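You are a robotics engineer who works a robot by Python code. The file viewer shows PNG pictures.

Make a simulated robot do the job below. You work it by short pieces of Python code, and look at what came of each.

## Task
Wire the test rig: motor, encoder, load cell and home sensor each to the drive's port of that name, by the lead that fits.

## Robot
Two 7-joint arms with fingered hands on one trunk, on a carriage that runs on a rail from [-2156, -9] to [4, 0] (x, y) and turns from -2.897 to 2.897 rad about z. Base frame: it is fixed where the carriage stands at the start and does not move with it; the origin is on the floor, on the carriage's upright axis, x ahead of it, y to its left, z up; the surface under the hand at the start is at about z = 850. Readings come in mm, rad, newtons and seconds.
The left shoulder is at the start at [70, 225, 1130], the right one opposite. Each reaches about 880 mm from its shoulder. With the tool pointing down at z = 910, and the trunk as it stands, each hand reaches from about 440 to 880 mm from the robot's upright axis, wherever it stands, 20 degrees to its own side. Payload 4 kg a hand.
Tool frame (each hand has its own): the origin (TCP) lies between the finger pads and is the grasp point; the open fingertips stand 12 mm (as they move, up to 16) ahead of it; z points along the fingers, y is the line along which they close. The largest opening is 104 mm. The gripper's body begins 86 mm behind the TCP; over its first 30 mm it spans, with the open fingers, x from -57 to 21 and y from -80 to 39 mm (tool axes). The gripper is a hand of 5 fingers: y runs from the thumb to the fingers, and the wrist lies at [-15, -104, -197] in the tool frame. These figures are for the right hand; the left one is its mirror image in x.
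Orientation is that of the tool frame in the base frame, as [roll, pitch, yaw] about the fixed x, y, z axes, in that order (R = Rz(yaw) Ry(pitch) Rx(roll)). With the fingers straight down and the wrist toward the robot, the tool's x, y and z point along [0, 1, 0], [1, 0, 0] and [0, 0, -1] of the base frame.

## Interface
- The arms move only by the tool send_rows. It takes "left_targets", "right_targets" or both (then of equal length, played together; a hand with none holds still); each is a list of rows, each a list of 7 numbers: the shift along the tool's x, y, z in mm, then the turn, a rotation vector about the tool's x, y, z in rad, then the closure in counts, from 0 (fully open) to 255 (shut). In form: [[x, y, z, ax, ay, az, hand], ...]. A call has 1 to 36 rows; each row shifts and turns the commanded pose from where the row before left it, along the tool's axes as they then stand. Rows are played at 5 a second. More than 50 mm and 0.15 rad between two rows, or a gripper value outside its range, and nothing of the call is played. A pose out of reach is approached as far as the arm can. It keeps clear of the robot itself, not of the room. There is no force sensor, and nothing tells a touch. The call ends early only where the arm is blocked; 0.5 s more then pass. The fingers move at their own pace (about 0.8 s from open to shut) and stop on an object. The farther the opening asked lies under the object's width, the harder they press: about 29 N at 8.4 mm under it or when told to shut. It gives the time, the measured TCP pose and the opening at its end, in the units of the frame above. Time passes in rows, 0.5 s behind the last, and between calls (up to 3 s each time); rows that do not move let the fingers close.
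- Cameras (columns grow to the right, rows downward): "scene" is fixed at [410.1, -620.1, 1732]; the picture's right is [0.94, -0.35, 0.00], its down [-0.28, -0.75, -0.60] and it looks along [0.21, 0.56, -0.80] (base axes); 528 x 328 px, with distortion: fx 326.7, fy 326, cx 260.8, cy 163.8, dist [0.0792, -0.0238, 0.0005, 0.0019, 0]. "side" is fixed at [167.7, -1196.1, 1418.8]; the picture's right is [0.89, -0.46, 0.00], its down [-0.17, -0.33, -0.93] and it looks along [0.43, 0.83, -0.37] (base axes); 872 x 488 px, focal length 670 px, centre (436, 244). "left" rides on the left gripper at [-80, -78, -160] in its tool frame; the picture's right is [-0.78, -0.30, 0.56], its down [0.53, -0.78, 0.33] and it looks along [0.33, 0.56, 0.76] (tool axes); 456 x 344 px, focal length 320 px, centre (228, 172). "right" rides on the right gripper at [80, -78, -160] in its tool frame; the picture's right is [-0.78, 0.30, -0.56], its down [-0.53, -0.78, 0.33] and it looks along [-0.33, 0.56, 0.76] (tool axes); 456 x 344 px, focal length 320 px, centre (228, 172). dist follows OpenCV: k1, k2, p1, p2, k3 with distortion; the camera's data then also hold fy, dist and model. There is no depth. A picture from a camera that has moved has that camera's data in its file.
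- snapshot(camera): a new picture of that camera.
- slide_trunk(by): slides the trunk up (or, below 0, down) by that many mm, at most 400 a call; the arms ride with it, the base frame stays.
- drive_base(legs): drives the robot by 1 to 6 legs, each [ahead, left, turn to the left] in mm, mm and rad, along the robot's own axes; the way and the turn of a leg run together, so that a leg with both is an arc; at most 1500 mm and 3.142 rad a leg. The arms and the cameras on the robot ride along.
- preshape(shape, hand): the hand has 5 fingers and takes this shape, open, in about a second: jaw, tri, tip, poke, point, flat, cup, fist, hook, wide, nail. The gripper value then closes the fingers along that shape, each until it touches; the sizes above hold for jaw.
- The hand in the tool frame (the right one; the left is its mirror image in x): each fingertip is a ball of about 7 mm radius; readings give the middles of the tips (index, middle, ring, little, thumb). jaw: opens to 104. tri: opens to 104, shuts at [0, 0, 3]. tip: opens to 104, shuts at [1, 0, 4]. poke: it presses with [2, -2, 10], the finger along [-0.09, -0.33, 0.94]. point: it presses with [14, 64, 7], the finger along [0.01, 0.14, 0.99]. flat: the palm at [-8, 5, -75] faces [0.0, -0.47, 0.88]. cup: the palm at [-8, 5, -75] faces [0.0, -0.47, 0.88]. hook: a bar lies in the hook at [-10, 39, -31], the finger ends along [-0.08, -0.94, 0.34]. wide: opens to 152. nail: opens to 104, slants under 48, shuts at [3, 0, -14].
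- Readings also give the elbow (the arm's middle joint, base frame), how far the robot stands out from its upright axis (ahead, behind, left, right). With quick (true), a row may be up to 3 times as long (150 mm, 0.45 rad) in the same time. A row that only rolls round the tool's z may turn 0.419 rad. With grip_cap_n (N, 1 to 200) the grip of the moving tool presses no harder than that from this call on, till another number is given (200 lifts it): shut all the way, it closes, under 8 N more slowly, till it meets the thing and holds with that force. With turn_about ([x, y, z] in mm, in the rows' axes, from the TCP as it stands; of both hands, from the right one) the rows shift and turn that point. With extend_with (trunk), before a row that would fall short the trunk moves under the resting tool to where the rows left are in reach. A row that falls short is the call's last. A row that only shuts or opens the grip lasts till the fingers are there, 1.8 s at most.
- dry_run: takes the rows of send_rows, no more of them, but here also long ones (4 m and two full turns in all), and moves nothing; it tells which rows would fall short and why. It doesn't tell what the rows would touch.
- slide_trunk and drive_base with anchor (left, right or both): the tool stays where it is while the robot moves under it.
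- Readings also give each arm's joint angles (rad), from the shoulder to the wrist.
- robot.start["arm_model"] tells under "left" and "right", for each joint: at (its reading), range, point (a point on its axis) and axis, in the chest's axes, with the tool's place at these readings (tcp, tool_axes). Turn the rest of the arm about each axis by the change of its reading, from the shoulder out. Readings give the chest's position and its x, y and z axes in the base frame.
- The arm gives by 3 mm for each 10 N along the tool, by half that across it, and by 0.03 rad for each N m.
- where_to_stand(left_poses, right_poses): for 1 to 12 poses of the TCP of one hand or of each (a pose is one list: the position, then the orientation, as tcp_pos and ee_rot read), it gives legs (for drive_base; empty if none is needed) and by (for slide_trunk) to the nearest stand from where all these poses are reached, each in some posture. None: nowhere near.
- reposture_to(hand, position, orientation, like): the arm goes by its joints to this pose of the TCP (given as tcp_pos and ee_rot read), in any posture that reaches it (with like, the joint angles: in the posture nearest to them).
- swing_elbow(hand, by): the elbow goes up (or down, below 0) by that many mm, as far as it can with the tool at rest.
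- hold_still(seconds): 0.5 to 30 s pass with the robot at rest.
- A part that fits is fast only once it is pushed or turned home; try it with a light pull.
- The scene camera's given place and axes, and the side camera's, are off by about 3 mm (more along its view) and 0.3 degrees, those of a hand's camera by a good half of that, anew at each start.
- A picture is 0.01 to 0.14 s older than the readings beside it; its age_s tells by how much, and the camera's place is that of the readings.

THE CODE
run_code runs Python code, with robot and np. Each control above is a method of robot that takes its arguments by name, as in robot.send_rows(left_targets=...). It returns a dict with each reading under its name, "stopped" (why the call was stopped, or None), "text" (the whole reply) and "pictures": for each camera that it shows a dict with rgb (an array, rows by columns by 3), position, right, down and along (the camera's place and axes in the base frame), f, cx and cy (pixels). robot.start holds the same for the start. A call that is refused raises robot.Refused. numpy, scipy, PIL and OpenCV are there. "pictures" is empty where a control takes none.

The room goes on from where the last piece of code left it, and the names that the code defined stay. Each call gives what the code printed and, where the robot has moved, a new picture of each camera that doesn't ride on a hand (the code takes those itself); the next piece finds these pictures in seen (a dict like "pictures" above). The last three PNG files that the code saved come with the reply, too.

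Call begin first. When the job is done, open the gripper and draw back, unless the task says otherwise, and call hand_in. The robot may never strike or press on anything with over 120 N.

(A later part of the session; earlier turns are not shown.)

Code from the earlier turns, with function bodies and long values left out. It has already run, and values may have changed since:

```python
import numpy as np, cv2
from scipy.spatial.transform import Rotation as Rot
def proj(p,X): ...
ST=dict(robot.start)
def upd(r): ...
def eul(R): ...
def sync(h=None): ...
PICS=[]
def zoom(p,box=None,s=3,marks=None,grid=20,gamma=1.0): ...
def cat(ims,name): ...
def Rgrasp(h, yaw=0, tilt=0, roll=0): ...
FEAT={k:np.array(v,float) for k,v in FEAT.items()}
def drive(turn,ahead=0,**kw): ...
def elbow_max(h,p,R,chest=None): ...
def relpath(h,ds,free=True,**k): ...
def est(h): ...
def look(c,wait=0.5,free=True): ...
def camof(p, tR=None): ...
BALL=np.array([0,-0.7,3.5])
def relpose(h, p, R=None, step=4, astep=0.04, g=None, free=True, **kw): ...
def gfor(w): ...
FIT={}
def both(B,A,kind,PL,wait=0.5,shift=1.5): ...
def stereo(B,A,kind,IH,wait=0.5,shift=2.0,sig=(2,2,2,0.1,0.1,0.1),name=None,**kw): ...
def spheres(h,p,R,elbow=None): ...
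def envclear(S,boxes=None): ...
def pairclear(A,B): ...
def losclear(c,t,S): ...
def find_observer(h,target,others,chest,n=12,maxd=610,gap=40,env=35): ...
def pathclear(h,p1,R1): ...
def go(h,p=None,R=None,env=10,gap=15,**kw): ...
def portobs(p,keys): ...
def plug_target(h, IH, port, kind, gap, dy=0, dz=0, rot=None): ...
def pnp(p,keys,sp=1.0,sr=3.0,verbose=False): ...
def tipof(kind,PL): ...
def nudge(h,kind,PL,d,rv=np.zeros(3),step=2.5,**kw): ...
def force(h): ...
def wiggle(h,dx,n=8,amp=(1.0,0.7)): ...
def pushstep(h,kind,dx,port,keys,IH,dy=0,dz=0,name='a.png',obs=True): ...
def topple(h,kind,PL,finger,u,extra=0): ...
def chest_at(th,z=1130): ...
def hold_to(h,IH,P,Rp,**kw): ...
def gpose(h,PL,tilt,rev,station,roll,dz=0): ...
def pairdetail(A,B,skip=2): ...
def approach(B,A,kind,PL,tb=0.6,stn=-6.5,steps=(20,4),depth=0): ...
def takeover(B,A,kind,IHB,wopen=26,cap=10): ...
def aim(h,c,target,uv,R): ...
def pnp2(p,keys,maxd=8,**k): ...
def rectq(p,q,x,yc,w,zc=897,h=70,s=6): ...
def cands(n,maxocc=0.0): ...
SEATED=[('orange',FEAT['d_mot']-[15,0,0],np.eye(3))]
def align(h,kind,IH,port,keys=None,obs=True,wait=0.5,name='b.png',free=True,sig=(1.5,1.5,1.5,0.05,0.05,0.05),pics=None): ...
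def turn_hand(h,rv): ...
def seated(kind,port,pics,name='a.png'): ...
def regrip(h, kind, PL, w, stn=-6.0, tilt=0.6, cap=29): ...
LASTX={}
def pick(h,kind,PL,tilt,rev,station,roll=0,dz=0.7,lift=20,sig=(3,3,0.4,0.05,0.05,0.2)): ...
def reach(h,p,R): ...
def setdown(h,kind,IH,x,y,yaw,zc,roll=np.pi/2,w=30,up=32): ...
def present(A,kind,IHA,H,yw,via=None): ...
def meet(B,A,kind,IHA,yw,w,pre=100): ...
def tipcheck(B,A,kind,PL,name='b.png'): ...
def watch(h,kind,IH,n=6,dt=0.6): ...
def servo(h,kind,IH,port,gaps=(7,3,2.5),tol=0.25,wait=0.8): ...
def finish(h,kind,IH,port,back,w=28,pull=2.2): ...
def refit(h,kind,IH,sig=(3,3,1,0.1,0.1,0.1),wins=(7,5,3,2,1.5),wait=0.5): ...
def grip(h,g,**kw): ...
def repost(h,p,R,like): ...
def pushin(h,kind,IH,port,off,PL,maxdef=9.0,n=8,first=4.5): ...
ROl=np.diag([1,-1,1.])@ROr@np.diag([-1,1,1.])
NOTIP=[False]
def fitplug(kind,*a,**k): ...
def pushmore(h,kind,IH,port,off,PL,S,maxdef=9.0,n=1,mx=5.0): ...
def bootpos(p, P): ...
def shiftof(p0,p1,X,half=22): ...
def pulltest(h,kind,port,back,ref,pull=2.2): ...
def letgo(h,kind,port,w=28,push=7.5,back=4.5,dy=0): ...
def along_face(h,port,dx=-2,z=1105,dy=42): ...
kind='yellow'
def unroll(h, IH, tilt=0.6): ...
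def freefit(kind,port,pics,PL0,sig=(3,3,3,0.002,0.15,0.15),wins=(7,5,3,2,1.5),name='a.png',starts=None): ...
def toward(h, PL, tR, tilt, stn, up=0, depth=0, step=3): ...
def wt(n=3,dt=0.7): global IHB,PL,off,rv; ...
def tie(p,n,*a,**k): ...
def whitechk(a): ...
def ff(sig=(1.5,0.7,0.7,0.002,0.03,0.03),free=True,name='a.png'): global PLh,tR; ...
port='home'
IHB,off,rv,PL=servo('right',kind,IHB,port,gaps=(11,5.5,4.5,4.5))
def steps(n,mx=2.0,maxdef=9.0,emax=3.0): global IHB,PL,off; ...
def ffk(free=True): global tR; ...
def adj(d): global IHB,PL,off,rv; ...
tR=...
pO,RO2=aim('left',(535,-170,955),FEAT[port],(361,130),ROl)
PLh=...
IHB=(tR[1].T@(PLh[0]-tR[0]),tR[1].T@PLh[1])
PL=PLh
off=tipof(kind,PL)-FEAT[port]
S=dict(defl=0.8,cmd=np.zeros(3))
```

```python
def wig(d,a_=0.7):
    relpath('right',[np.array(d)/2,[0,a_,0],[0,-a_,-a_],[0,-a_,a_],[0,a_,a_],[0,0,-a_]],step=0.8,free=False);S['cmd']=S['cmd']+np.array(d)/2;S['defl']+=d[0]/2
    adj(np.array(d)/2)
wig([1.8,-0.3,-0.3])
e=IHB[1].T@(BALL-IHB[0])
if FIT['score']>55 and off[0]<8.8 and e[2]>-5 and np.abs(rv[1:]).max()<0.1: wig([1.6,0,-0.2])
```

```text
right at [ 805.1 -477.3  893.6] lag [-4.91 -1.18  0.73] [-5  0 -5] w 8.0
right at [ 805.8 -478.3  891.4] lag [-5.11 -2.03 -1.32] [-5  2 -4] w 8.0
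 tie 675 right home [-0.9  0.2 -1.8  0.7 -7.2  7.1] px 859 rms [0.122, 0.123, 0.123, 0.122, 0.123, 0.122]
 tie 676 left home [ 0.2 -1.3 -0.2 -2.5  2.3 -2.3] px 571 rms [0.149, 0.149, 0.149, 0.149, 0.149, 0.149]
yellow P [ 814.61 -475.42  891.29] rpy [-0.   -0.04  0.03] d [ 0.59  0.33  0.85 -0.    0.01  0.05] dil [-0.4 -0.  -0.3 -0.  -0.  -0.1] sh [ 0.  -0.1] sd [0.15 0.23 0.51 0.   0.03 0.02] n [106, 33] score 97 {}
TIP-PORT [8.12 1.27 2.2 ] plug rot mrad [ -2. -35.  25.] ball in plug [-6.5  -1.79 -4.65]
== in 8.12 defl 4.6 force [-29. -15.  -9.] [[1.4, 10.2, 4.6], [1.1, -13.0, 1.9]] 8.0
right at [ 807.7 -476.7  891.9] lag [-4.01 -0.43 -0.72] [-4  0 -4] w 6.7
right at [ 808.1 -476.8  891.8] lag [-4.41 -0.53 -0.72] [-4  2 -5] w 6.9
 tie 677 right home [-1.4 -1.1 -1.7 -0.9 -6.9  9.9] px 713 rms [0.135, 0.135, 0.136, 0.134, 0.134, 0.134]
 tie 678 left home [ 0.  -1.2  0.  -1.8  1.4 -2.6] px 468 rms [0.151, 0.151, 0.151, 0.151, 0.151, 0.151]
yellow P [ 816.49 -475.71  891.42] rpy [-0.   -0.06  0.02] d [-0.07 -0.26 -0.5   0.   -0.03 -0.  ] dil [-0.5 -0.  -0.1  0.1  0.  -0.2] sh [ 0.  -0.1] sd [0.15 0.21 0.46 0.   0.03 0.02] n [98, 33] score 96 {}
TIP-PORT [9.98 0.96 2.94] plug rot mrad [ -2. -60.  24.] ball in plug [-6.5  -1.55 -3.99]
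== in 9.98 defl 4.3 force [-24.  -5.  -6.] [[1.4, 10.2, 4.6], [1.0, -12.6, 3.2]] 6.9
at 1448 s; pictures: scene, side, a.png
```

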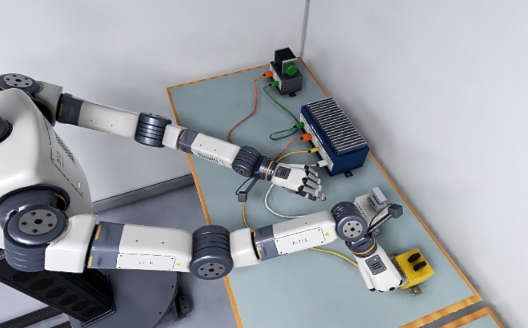

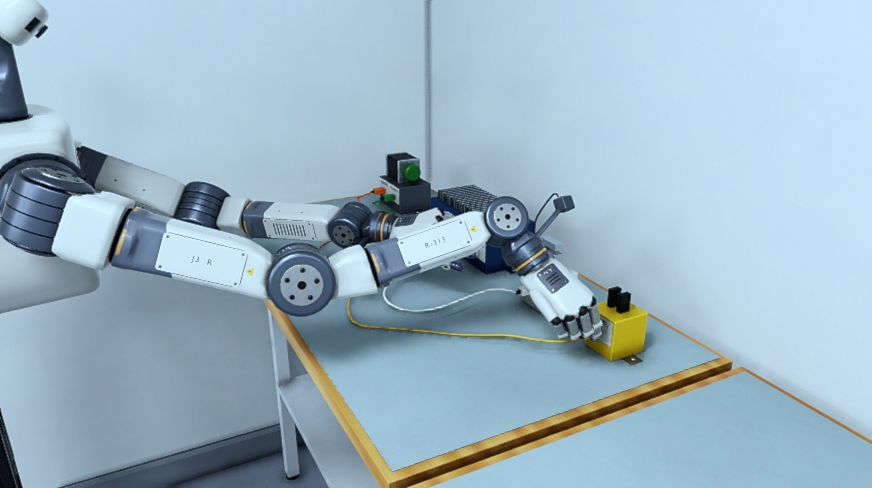

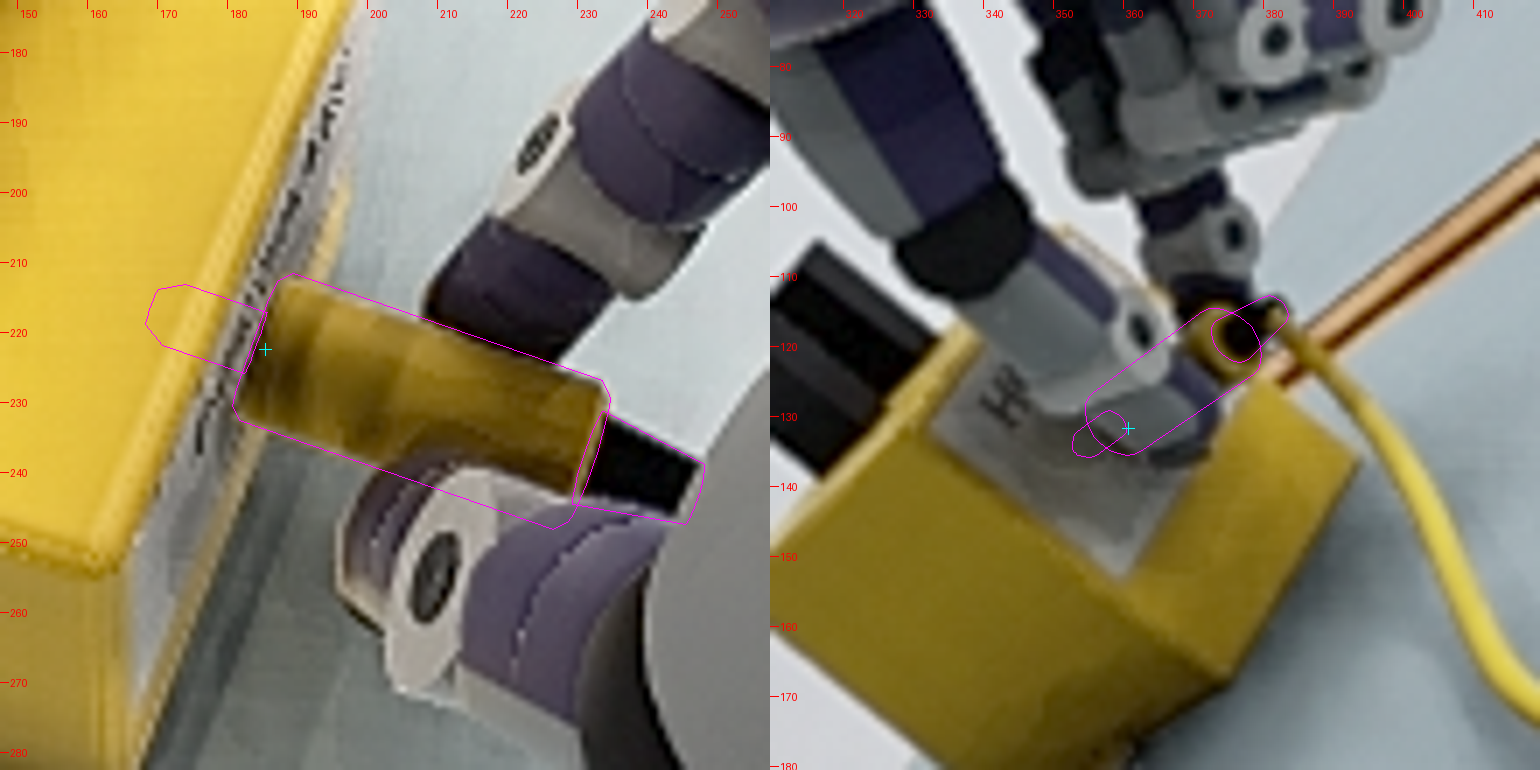

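```python
wig([1.2,0,0],0.5)
adj(np.array([-5.3,-0.6,0.2]))
adj(np.array([-2.0,-0.2,0.2]))
```

```text
right at [ 808.2 -477.2  891.7] lag [-4.91 -0.93 -0.82] [-3  4 -4] w 7.9
right at [ 808.2 -477.2  891.7] lag [-5.51 -0.93 -0.82] [-3  4 -4] w 7.8
 tie 679 right home [-1.2 -1.1 -2.  -0.8 -6.   9.4] px 707 rms [0.137, 0.137, 0.138, 0.137, 0.137, 0.137]
 tie 680 left home [ 0.1 -1.1 -0.1 -1.7  1.7 -1.9] px 462 rms [0.155, 0.154, 0.155, 0.154, 0.155, 0.155]
yellow P [ 816.53 -475.77  891.23] rpy [-0.   -0.05  0.03] d [-0.1   0.34  0.22 -0.    0.    0.01] dil [-0.5 -0.  -0.1  0.1  0.  -0.2] sh [ 0.  -0.1] sd [0.15 0.23 0.49 0.   0.03 0.02] n [99, 31] score 97 {}
TIP-PORT [10.02  1.09  2.6 ] plug rot mrad [ -0. -53.  32.] ball in plug [-6.42 -1.85 -4.24]
== in 10.02 defl 5.5 force [-30.  -7.  -7.] [[1.4, 10.2, 4.6], [0.3, -12.6, 2.1]] 7.8
right at [ 807.9 -477.6  890.7] lag [-0.51 -0.73 -2.02] [-6 -3 -2] w 7.8
 tie 681 right home [-2.5 -0.7 -2.   0.1 -6.7  9.4] px 872 rms [0.133, 0.131, 0.144, 0.131, 0.131, 0.131]
 tie 682 left home [ 0.3 -0.6 -0.5 -0.6  2.6 -1.1] px 420 rms [0.158, 0.158, 0.158, 0.158, 0.158, 0.158]
yellow P [ 816.51 -475.51  890.85] rpy [-0.   -0.05  0.02] d [ 1.49  0.04  0.71 -0.    0.01 -0.01] dil [-0.5 -0.  -0.2 -0.1 -0.  -0.3] sh [ 0.  -0.1] sd [0.13 0.22 0.49 0.   0.03 0.01] n [103, 33] score 104 {}
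TIP-PORT [10.02  1.08  2.12] plug rot mrad [ -3. -49.  21.] ball in plug [-7.86 -1.94 -4.95]
== in 10.02 defl 0.2 force [-2. -6. -6.] [[2.5, 8.8, 3.9], [2.8, -13.5, 3.2]] 7.8
right at [ 806.4 -476.8  892. ] lag [-0.01  0.27 -0.92] [-5 -2  0] w 7.8
 tie 683 right home [-1.8 -0.8 -2.6 -0.  -7.6  7.3] px 864 rms [0.129, 0.13, 0.133, 0.129, 0.13, 0.129]
 tie 684 left home [ 0.5 -0.5 -0.7 -0.3  2.8 -0.5] px 441 rms [0.163, 0.163, 0.163, 0.163, 0.163, 0.163]
yellow P [ 816.25 -475.03  891.28] rpy [-0.   -0.05  0.  ] d [ 0.54 -0.13 -0.27 -0.    0.   -0.02] dil [-0.4 -0.   0.1 -0.  -0.  -0.3] sh [ 0.1 -0.1] sd [0.13 0.22 0.48 0.   0.03 0.01] n [103, 33] score 101 {}
TIP-PORT [9.76 1.13 2.51] plug rot mrad [ -2. -48.   3.] ball in plug [-8.35 -1.94 -4.67]
== in 9.76 defl -1.6 force [ 3.  0. -0.] [[2.5, 8.8, 3.9], [2.8, -13.5, 3.2]] 7.8
at 1455 s; pictures: scene, side, a.png
```

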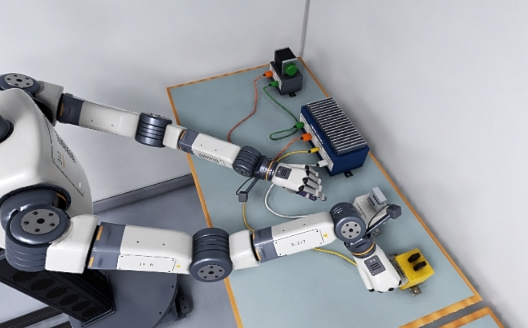

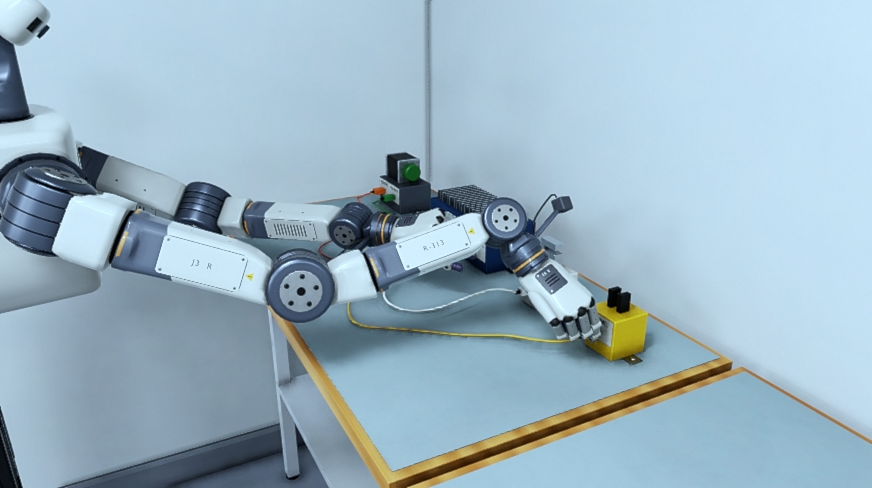

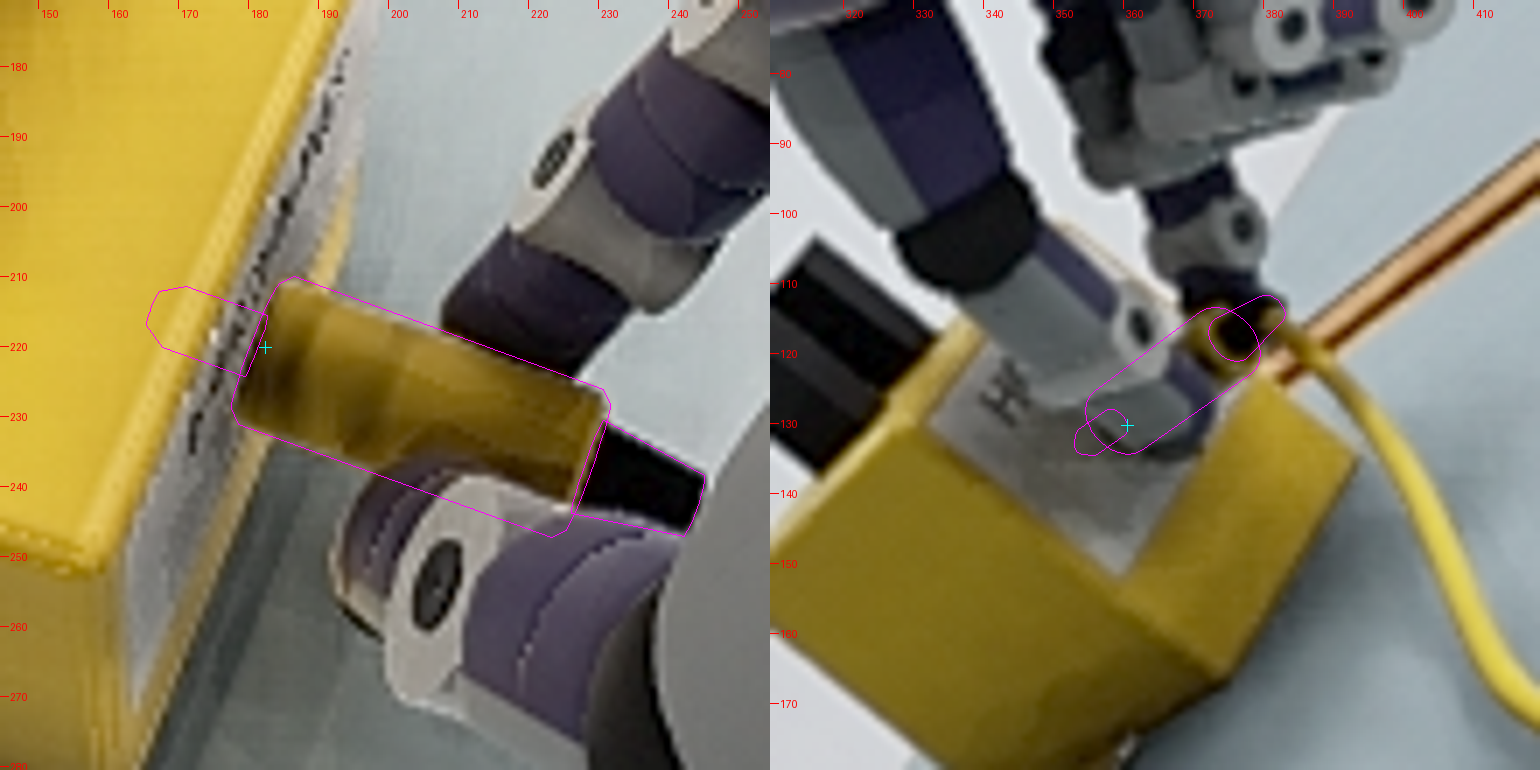

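```python
relpath('right',[[6.5,0.7,-0.2]],step=1.2,free=False);print('push',force('right'))
relpath('right',[[-4.5,-0.5,0.2]],step=1.5,free=False)
grip('right',gfor(26));relpath('right',[[-8,0,27],[-25,0,33]],step=6)
PLh=(FEAT[port]-[15,0,0],np.eye(3));LASTX.clear();ff(sig=(3,0.7,0.7,0.002,0.05,0.05));SEATED.append((kind,FEAT[port]-[15,0,0],np.eye(3)))
cat([zoom(p_,np.r_[proj(camof(p_),PLh[0])-45,proj(camof(p_),PLh[0])+45],s=8,gamma=0.7,grid=10) for p_ in PICS[-2:]],'b.png')
```

```text
right at [ 808.8 -478.3  891.8] lag [-4.11 -1.93 -0.92] [-5  2 -6] w 7.9
push [-22.05 -13.97  -5.88]
right at [ 807.4 -477.1  891.2] lag [-1.01 -0.23 -1.72] [-4 -3 -2] w 7.9
right width 28.8 tips [[-0.1, 22.6, 4.0], [-9.2, -3.6, -48.0], [-25.0, -6.6, -57.5], [-36.7, -7.2, -62.8], [-0.2, -22.1, 2.7]]
right at [ 774.8 -478.5  951.2] lag [-0.61 -1.63 -1.72] [-4 -3 -2] w 29.1
 tie 685 right home [ 0.3 -0.8 -1.3  0.1 -1.6 -2.7] px 895 rms [0.067]
 tie 686 left home [-0.1 -1.  -0.8 -1.3  4.3  1.5] px 940 rms [0.064]
yellow P [ 816.02 -476.    890.03] rpy [ 0.   -0.   -0.01] d [ 0.26  0.08  0.11  0.   -0.   -0.01] dil [-0.3  0.  -0.  -0.4  0.  -0.2] sh [-0.  0.] sd [0.15 0.13 0.28 0.   0.01 0.01] n [107, 64] score 148 {}
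tip-port [ 9.56 -0.08  0.15] ball in plug [-39.22  -1.51  57.72]
gap -0.26
at 1463 s; pictures: scene, side, a.png, b.png
```

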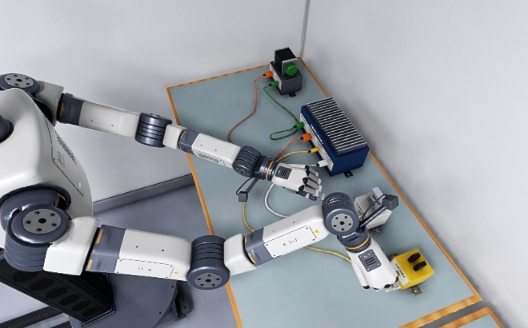

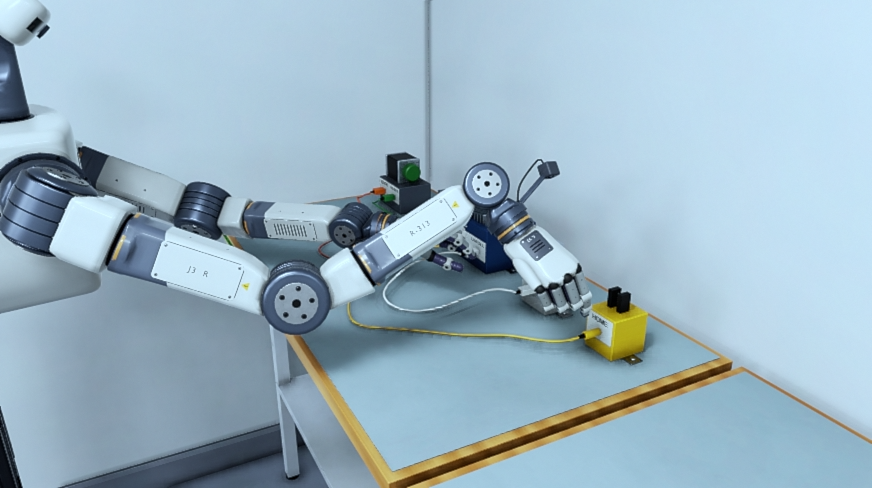

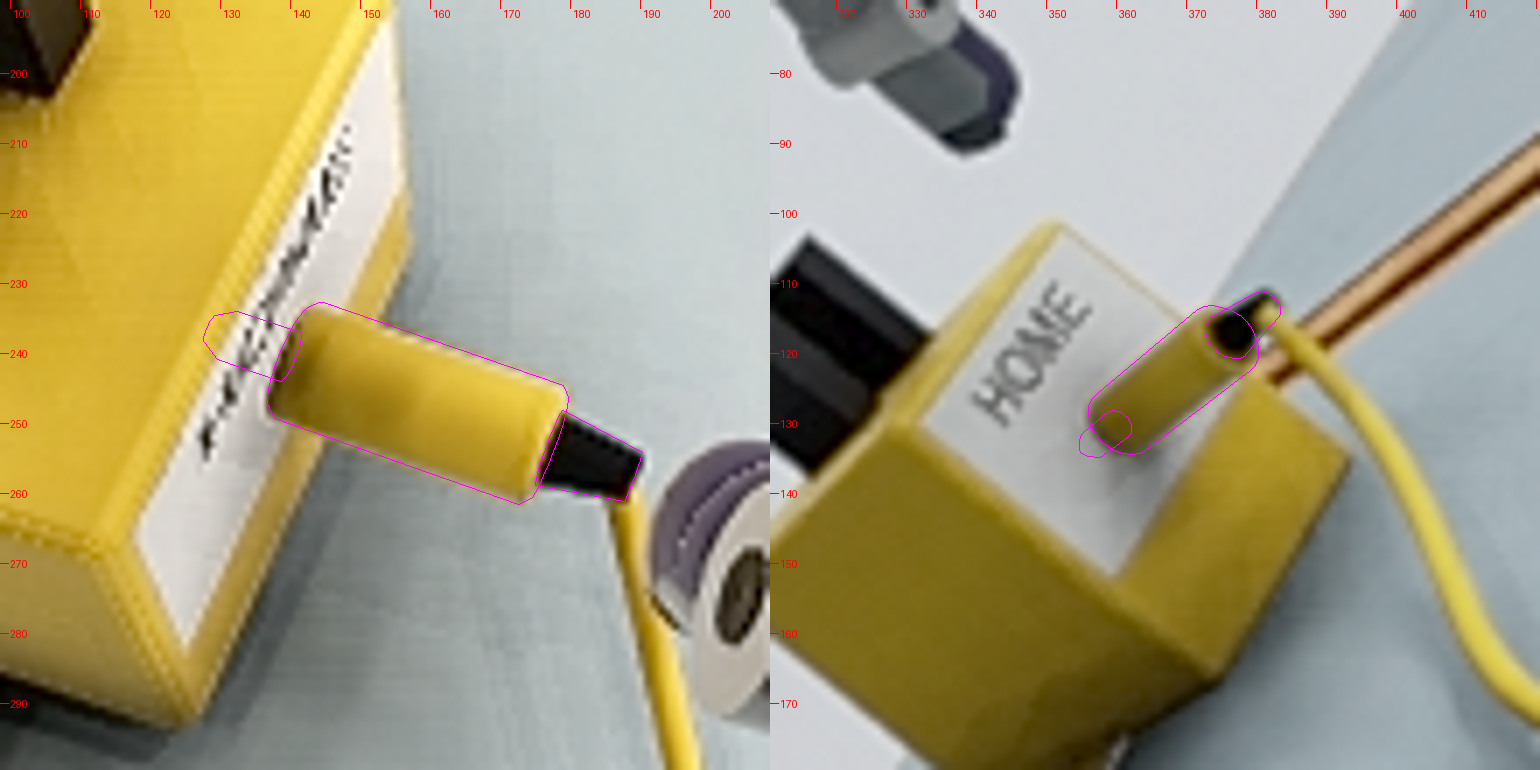

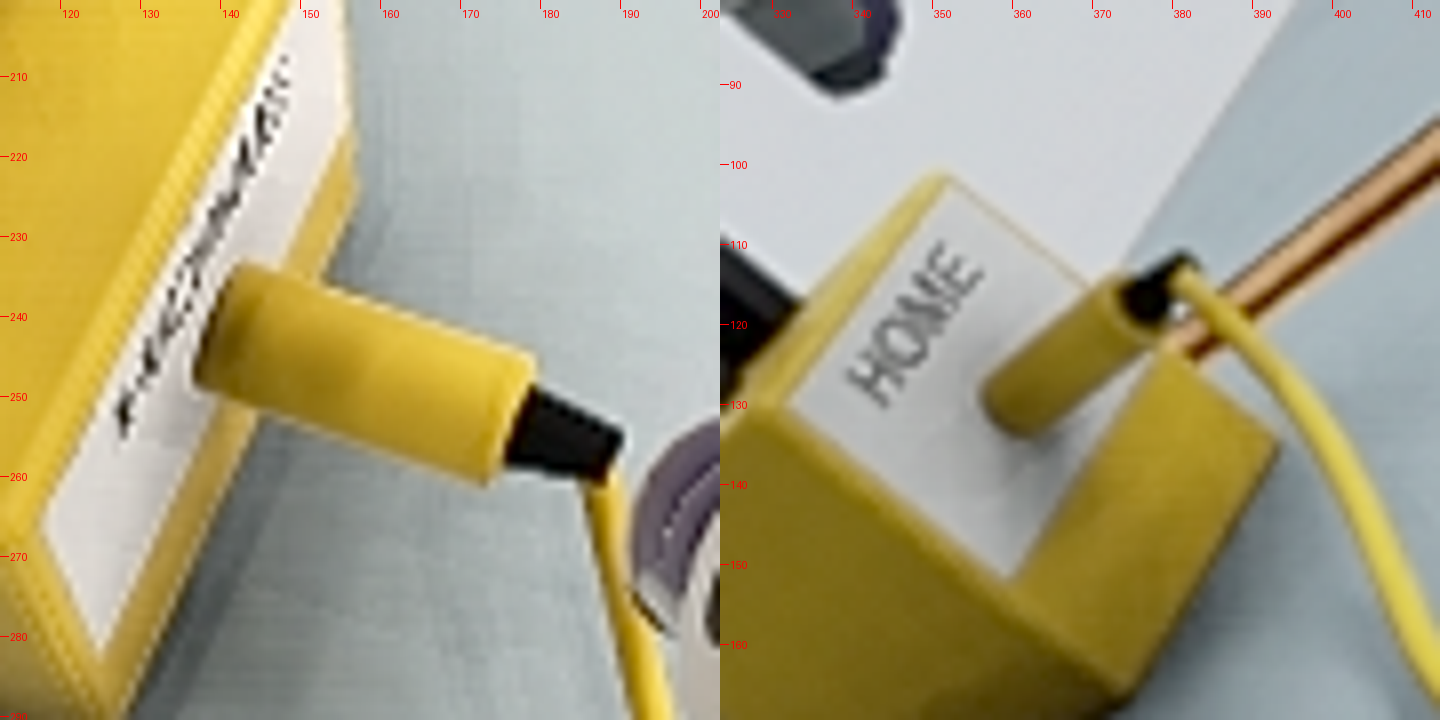

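```python
go('left',(700,-120,1010),RO2,step=12)
go('right',(720,-430,1030),Rgrasp('right',0.1,0.5),step=12)
pO,RO2=aim('left',(585,235,985),FEAT['d_mot']+[-10,-20,0],(340,150),ROl);print(pO)
go('left',pO+[-30,0,40],RO2,step=25);go('left',pO,RO2,step=10)
drive(0.33-ST['robot x, y, heading'][2],anchor='both') if False else None
b=look('left',1.0);zoom(b,(250,50,456,300),s=5,gamma=0.7).save('a.png')
LASTX.clear()
for k_,pt in (('yellow','d_home'),('orange','d_mot'),('green','d_enc')):
    NOTIP[0]=True
    try: seated(k_,pt,[b],name='c.png')
    finally: NOTIP[0]=False
```

```text
left at [ 698.4 -121.  1011.8] err [-1.6 -1.   1.8] [ 5  2 -1] w 23.7 elb [347.1, 279.2, 988.7]
right at [ 719.9 -430.4 1030.6] err [-0.1 -0.4  0.6] [5 1 2] w 29.1 elb [377.7, -330.7, 968.6]
[762.96 165.12 946.55]
left at [732.5 167.  982.5] err [-0.46  1.88 -4.05] [-6 -3  1] w 23.7 elb [311.9, 434.6, 1164.4]
left at [762.8 162.7 948.7] err [-0.16 -2.42  2.15] [ 5  2 -2] w 23.7 elb [336.7, 400.2, 1137.1]
 tie 687 left drive [-1.3  2.   2.   0.5  4.5  3.1] px 4535 rms [0.069]
yellow P [814.79 -35.44 889.25] rpy [-0.01 -0.03  0.04] d [ 0.63  0.23 -0.57 -0.01 -0.03  0.04] dil [-0.4  0.  -0.1] sh [] sd [0.51 0.38 0.21 0.05 0.02 0.03] n [73] score 47 {}
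GAP to face -0.33
 tie 687 left drive [-1.3  2.   2.   0.5  4.5  3.1] px 4533 rms [0.069]
orange P [813.73  25.08 889.12] rpy [-0.01 -0.02  0.  ] d [-0.12  0.33 -0.71 -0.01 -0.02  0.  ] dil [ 0.1 -0.  -0.1] sh [] sd [0.53 0.36 0.21 0.03 0.02 0.03] n [79] score 57 {}
GAP to face 0.42
 tie 687 left drive [-1.3  2.   1.9  0.6  4.3  3.2] px 4535 rms [0.069]
green P [813.67  85.03 889.6 ] rpy [-0.    0.    0.01] d [-0.46  0.12 -0.21 -0.    0.    0.01] dil [-0.1  0.   0.1] sh [] sd [0.59 0.34 0.24 0.03 0.02 0.02] n [75] score 58 {}
GAP to face 0.76
at 1474 s; pictures: scene, side, a.png, c.png
```

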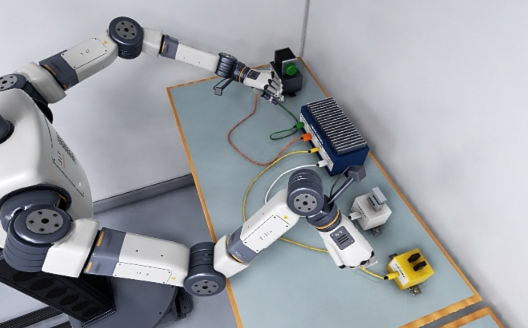

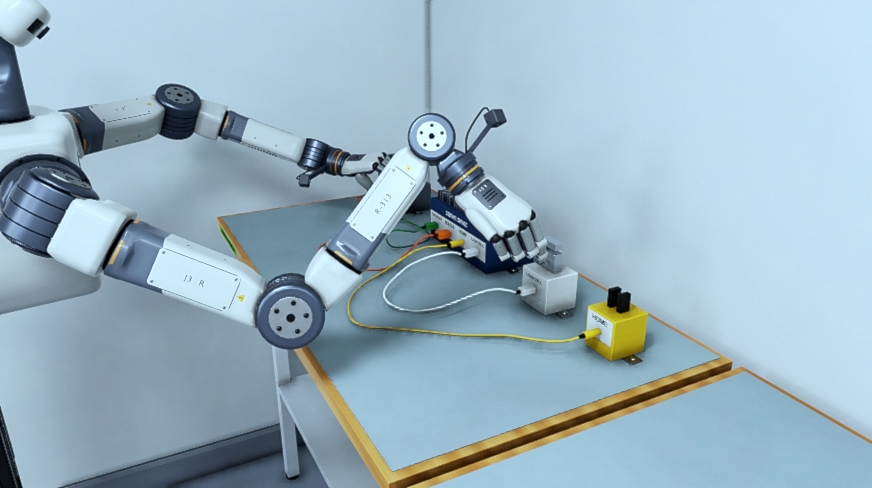

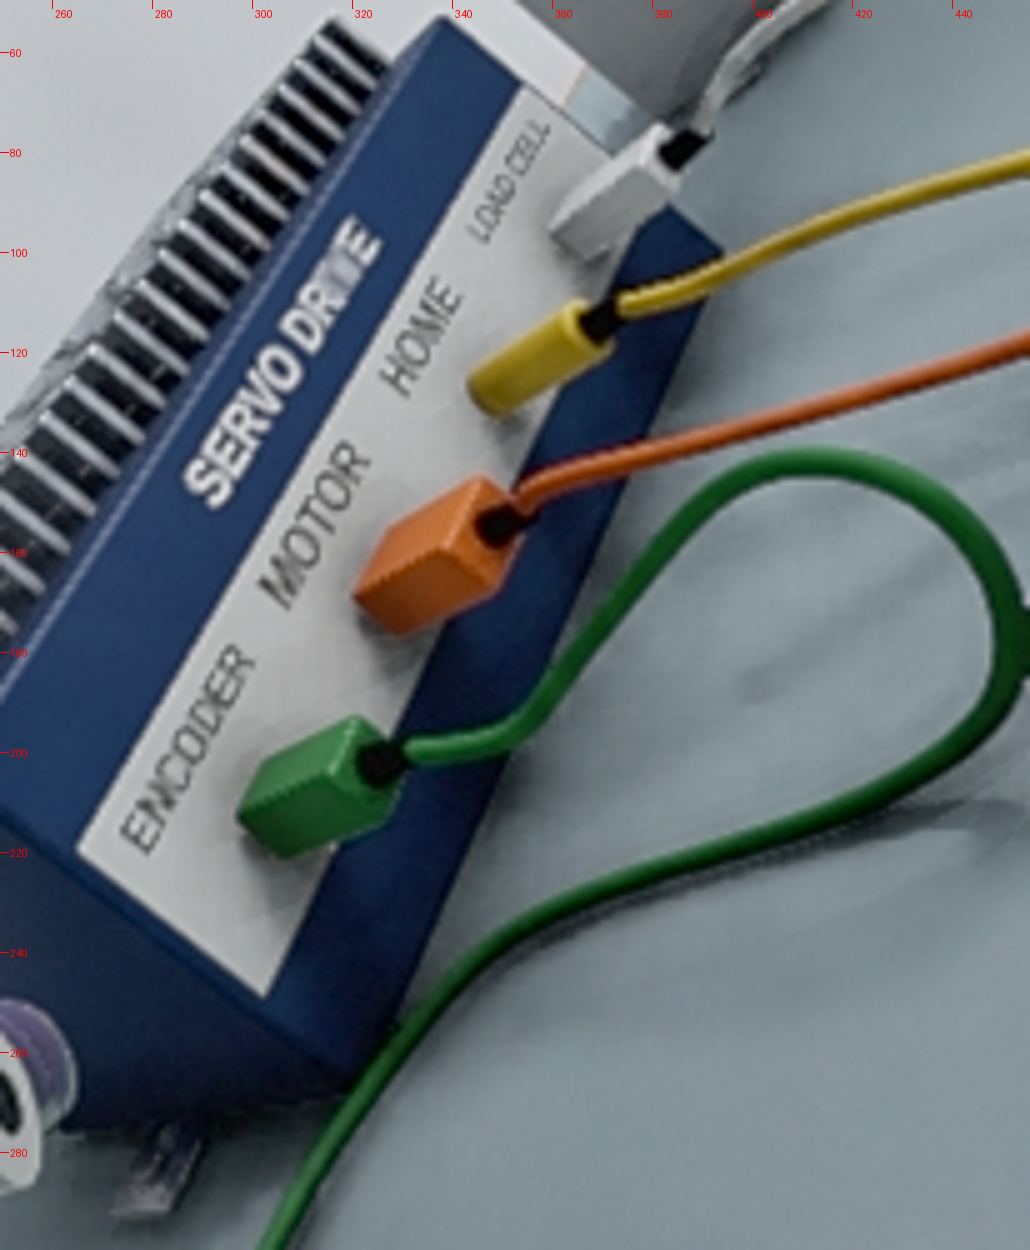

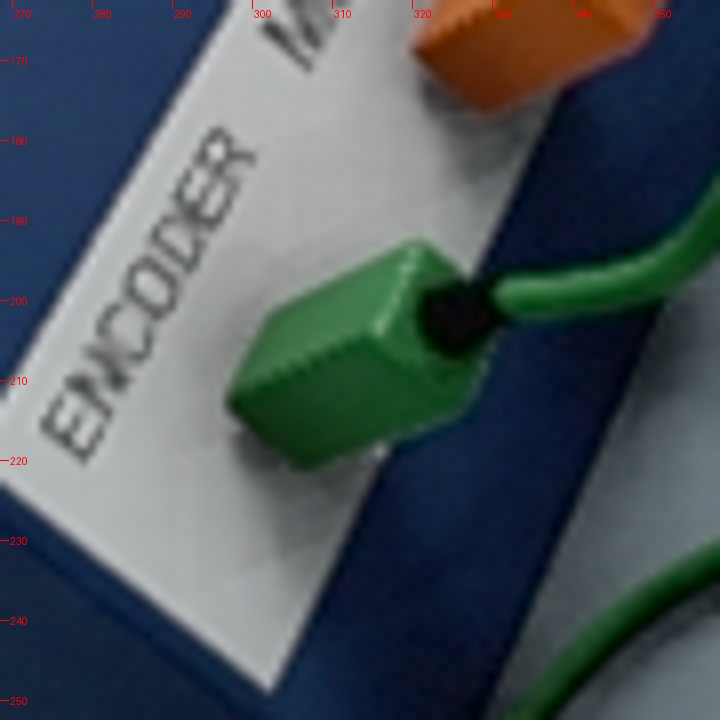

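```python
port='d_home';kind='yellow'
pO,RO2=aim('left',(540,FEAT[port][1]+262,956),FEAT[port],(361,130),ROl)
go('left',pO+[0,0,20],RO2,step=12)
go('right',(700,-150,1030),Rgrasp('right',0,0.47),step=20);print(ST['right_elbow'])
r=upd(robot.slide_trunk(by=30,anchor='both'));print(r.get('stopped'));sync()
drive(0.39-ST['robot x, y, heading'][2],anchor='both')
if ST['robot x, y, heading'][2]<0.36: drive(0.39-ST['robot x, y, heading'][2],anchor='both')
go('left',pO,RO2,step=8)
go('right',(790,-39,935),Rgrasp('right',0,0.47),step=10,g=gfor(26));print(ST['right_elbow'],elbow_max('right',np.array([815,-38,891.]),Rgrasp('right',0,0.47)))
SEATED[:]=[s for s in SEATED if not(s[0]=='yellow' and abs(s[1][1]-FEAT[port][1])<5)]
PLh=(FEAT[port]-[15,0,0],np.eye(3));LASTX.clear();ff(sig=(3,0.7,0.7,0.002,0.05,0.05))
```

```text
left at [729.  176.6 960.5] err [ 1.16  0.56 -0.77] [ 1 -1  0] w 23.7 elb [292.7, 460.3, 1094.4]
right at [ 700.8 -147.9 1031.3] err [0.8 2.1 1.3] [-2 -2 -2] w 29.1 elb [383.1, -109.6, 969.9]
[383.1, -109.6, 969.9]
None
base [-1.1, 1.1, 0.394] chest [0.2, -0.6, 1157.7] L [729.8, 175.1, 961.0] [272.8, 398.4, 1115.2] R [700.8, -147.9, 1031.2] [399.9, -78.8, 949.1]
left at [726.2 177.5 942.8] err [-1.64  1.46  1.53] [-1  2  2] w 23.7 elb [275.7, 396.2, 1104.3]
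right at [789.9 -39.2 933.6] err [-0.1 -0.2 -1.4] [-1  0  2] w 29.1 elb [417.7, -60.2, 983.3]
[417.7, -60.2, 983.3] (np.float64(50.42121061539224), np.float64(621.1797980433863))
 tie 688 right drive [-1.2  0.2 -1.4  3.4 -5.3 -4.1] px 1838 rms [0.086, 0.086, 0.086, 0.086, 0.086, 0.086]
 tie 689 left drive [-0.8  0.6  0.2 -0.2  2.4  0.3] px 4151 rms [0.079, 0.079]
yellow P [814.59 -35.12 889.48] rpy [-0.   -0.03  0.01] d [ 0.14  0.55 -0.34  0.   -0.03  0.01] dil [-0.2  0.  -0.3 -0.3  0.  -0.1] sh [ 0. -0.] sd [0.18 0.14 0.27 0.   0.01 0.01] n [87, 74] score 128 {}
tip-port [9.43 0.73 0.37] ball in plug [-22.42  -1.37  39.7 ]
gap -0.14
at 1489 s; pictures: scene, side, a.png
```

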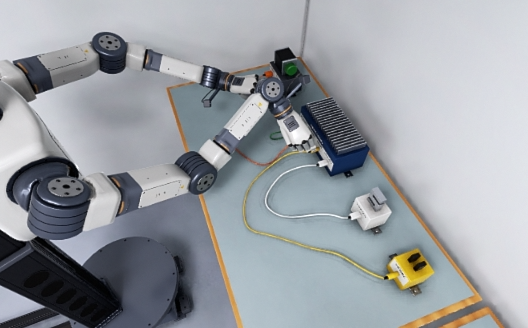

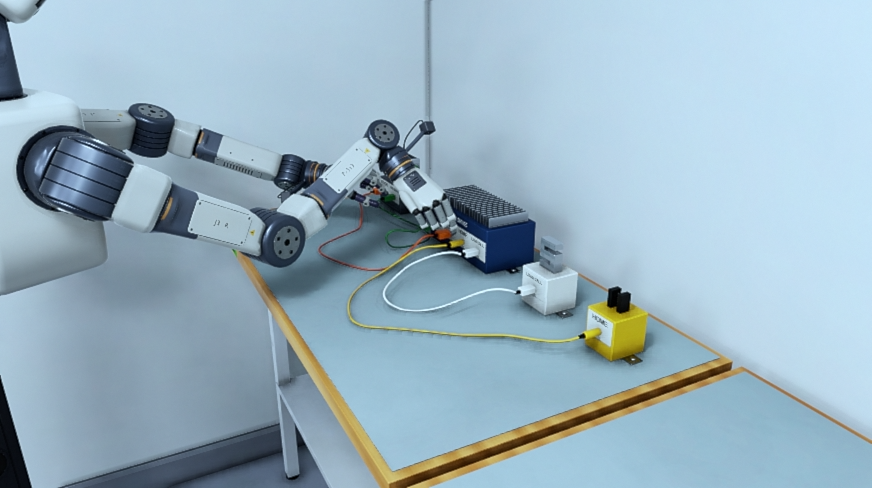

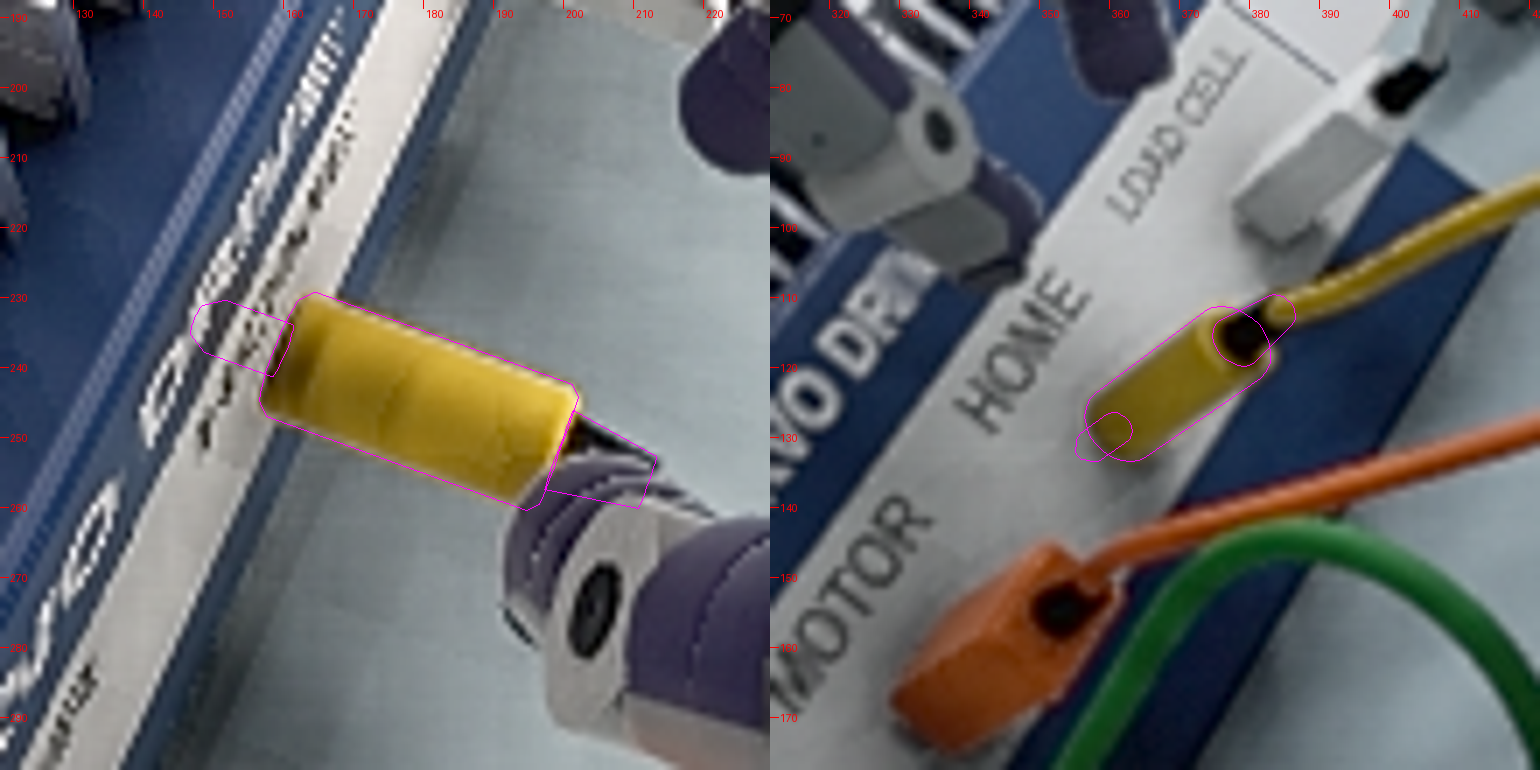

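```python
PLk=(PLh[0].copy(),PLh[1].copy());ffk()
for up in (9,-1.7):
    p,R=toward('right',PLk,tR,0.44,-7,up);relpose('right',p+[0,-0.9,0],R,step=3 if up>0 else 2.5);ffk()
e=PLk[1].T@(tR[0]+tR[1]@BALL-PLk[0]);d=np.array([-7,-0.9,-1.8])-e
if np.abs(d).max()>0.8: relpath('right',[d],step=1);ffk()
grip('right',255,grip_cap_n=16)
ff(sig=(1,0.7,0.5,0.002,0.03,0.04),free=False,name='b.png');print(np.array(ST['right_fingertips'])[[0,4]].tolist(),ST['right_width'])
IHB=(tR[1].T@(PLh[0]-tR[0]),tR[1].T@PLh[1]);PL=PLh;off=tipof(kind,PL)-FEAT[port];S=dict(defl=0,cmd=np.zeros(3))
if FIT['score']>55:
    adj(np.array([2.0,0.1,0.7]))
    wig([3.2,0.3,0.0],0.5)
```

```text
tie 690 right drive [-1.2 -0.1 -1.5  2.6 -5.7 -4.7] px 2556 rms [0.121, 0.121, 0.121, 0.121, 0.121, 0.121]
yellow P [814.65 -35.28 889.48] rpy [-0.   -0.03 -0.  ] d [ 0.06 -0.16  0.    0.   -0.   -0.01] dil [-0.3  0.  -0.3] sh [] sd [0.18 0.09 0.01 0.   0.   0.01] n [88] score 75 {}
ball in plug [-22.47  -1.34  39.61] by readings [789.99 -37.83 933.22] [789.39 -37.34 931.53]
env 11.1 pair 53.9 ok
right at [806.6 -39.7 903.1] dlag [ 0.24 -2.42  0.01] [-1 -6  0] w 29.1
 tie 691 right drive [ -1.8  -0.1  -1.4   2.8 -12.2  -5.1] px 2237 rms [0.124, 0.124, 0.124, 0.124, 0.124, 0.124]
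yellow P [814.56 -35.23 889.48] rpy [-0.   -0.03 -0.01] d [-0.04 -0.11  0.   -0.   -0.   -0.02] dil [-0.4  0.  -0. ] sh [] sd [0.16 0.07 0.01 0.   0.   0.01] n [125] score 102 {}
ball in plug [-6.5  -1.62  9.15] by readings [806.17 -38.04 903.17] [806.24 -37.5  901.55]
env 11.5 pair 50.5 ok
right at [805.6 -37.7 891.5] dlag [-0.4  -0.38 -0.82] [-3 -1 -2] w 29.1
 tie 692 right drive [-0.4 -0.2 -1.2  3.2 -8.5 -4.8] px 2331 rms [0.139, 0.193, 0.139, 0.193, 0.139, 0.192]
yellow P [814.33 -35.27 889.48] rpy [-0.   -0.03 -0.01] d [-0.26 -0.15  0.    0.   -0.   -0.02] dil [-0.3  0.   0. ] sh [] sd [0.14 0.07 0.01 0.   0.   0.01] n [135] score 110 {}
ball in plug [-6.   -0.96 -1.54] by readings [806.1  -37.38 892.3 ] [807.08 -36.84 890.89]
right at [804.9 -38.3 893.8] lag [-0.3  -0.63  0.04] [-3 -4  1] w 29.1
 tie 693 right drive [-0.4  0.2 -0.5  3.3 -7.9 -4.9] px 2436 rms [0.137, 0.194, 0.137, 0.196, 0.137, 0.191]
yellow P [814.36 -35.28 889.48] rpy [-0.   -0.03 -0.01] d [-0.23 -0.16  0.    0.   -0.   -0.02] dil [-0.3  0.  -0. ] sh [] sd [0.14 0.07 0.01 0.   0.   0.01] n [134] score 108 {}
ball in plug [-7.12 -0.67 -0.79] by readings [805.09 -37.55 892.35] [805.94 -36.55 891.61]
right width 6.7 tips [[1.9, 8.9, 4.2], [-9.3, -2.9, -52.0], [-24.7, -7.3, -60.4], [-35.4, -6.9, -67.0], [-0.4, -13.2, 2.4]]
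 settled 6.6
 tie 694 right drive [-0.6  0.9 -1.7  3.8 -9.  -3.4] px 1746 rms [0.11, 0.11, 0.11, 0.186, 0.11, 0.11]
 tie 695 left drive [-0.7  0.1  0.3  0.5  2.1  0.1] px 3297 rms [0.108, 0.108, 0.108, 0.108, 0.108, 0.108]
yellow P [814.26 -35.35 889.75] rpy [-0.   -0.02 -0.01] d [-0.33 -0.23  0.27 -0.    0.01 -0.01] dil [-0.2 -0.   0.2  0.5  0.  -0.1] sh [ 0.  -0.1] sd [0.16 0.15 0.31 0.   0.02 0.01] n [103, 45] score 107 {}
tip-port [9.1  0.16 0.39] ball in plug [-7.28 -1.11 -0.91]
gap 0.19
[[1.9, 8.9, 4.2], [-0.4, -13.2, 2.4]] 6.6
right at [804.9 -38.4 893.5] lag [-2.3  -0.83 -0.96] [-3 -3  0] w 5.7
 tie 696 right drive [-0.4  0.6 -1.4  2.8 -8.3 -4. ] px 1741 rms [0.113, 0.113, 0.113, 0.185, 0.113, 0.113]
 tie 697 left drive [-0.9  0.1  0.5  0.7  1.8 -0.3] px 3302 rms [0.107, 0.107, 0.107, 0.107, 0.107, 0.107]
yellow P [814.27 -35.53 889.92] rpy [-0.   -0.01  0.  ] d [-0.29  0.03  0.14 -0.    0.01  0.01] dil [-0.2 -0.   0.2  0.5  0.  -0. ] sh [ 0.  -0.1] sd [0.17 0.18 0.4  0.   0.02 0.01] n [103, 46] score 108 {}
TIP-PORT [9.11 0.21 0.37] plug rot mrad [ -1. -11.   3.] ball in plug [-7.   -1.07 -1.1 ]
== in 9.11 defl 2.0 force [-13.  -6.  -1.] [[2.3, 9.9, 5.1], [0.1, -13.4, 2.2]] 5.7
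right at [806.9 -39.8 893.2] lag [-1.9  -2.38 -1.26] [-4 -2  2] w 6.5
right at [807.2 -39.7 892.7] lag [-3.2  -2.43 -1.76] [-4 -2  2] w 6.5
 tie 698 right drive [-1.1  1.4 -1.6  4.6 -7.  -5.8] px 1693 rms [0.111, 0.111, 0.111, 0.111, 0.117, 0.111]
 tie 699 left drive [-1.2  0.7  0.7  0.4  1.4 -0.8] px 3251 rms [0.105, 0.105, 0.105, 0.105, 0.105, 0.105]
yellow P [814.78 -35.46 889.05] rpy [-0.   -0.01 -0.02] d [-0.74  0.36  0.28 -0.   -0.   -0.02] dil [-0.3 -0.  -0.2  0.4 -0.   0. ] sh [ 0.  -0.1] sd [0.14 0.19 0.43 0.   0.02 0.01] n [105, 45] score 110 {}
TIP-PORT [ 9.62 -0.2  -0.48] plug rot mrad [ -0. -12. -17.] ball in plug [-6.24 -1.55 -1.36]
== in 9.62 defl 4.7 force [-18. -18.  -5.] [[1.6, 7.9, 4.2], [0.1, -13.4, 2.2]] 6.5
at 1507 s; pictures: scene, side, b.png, a.png
```

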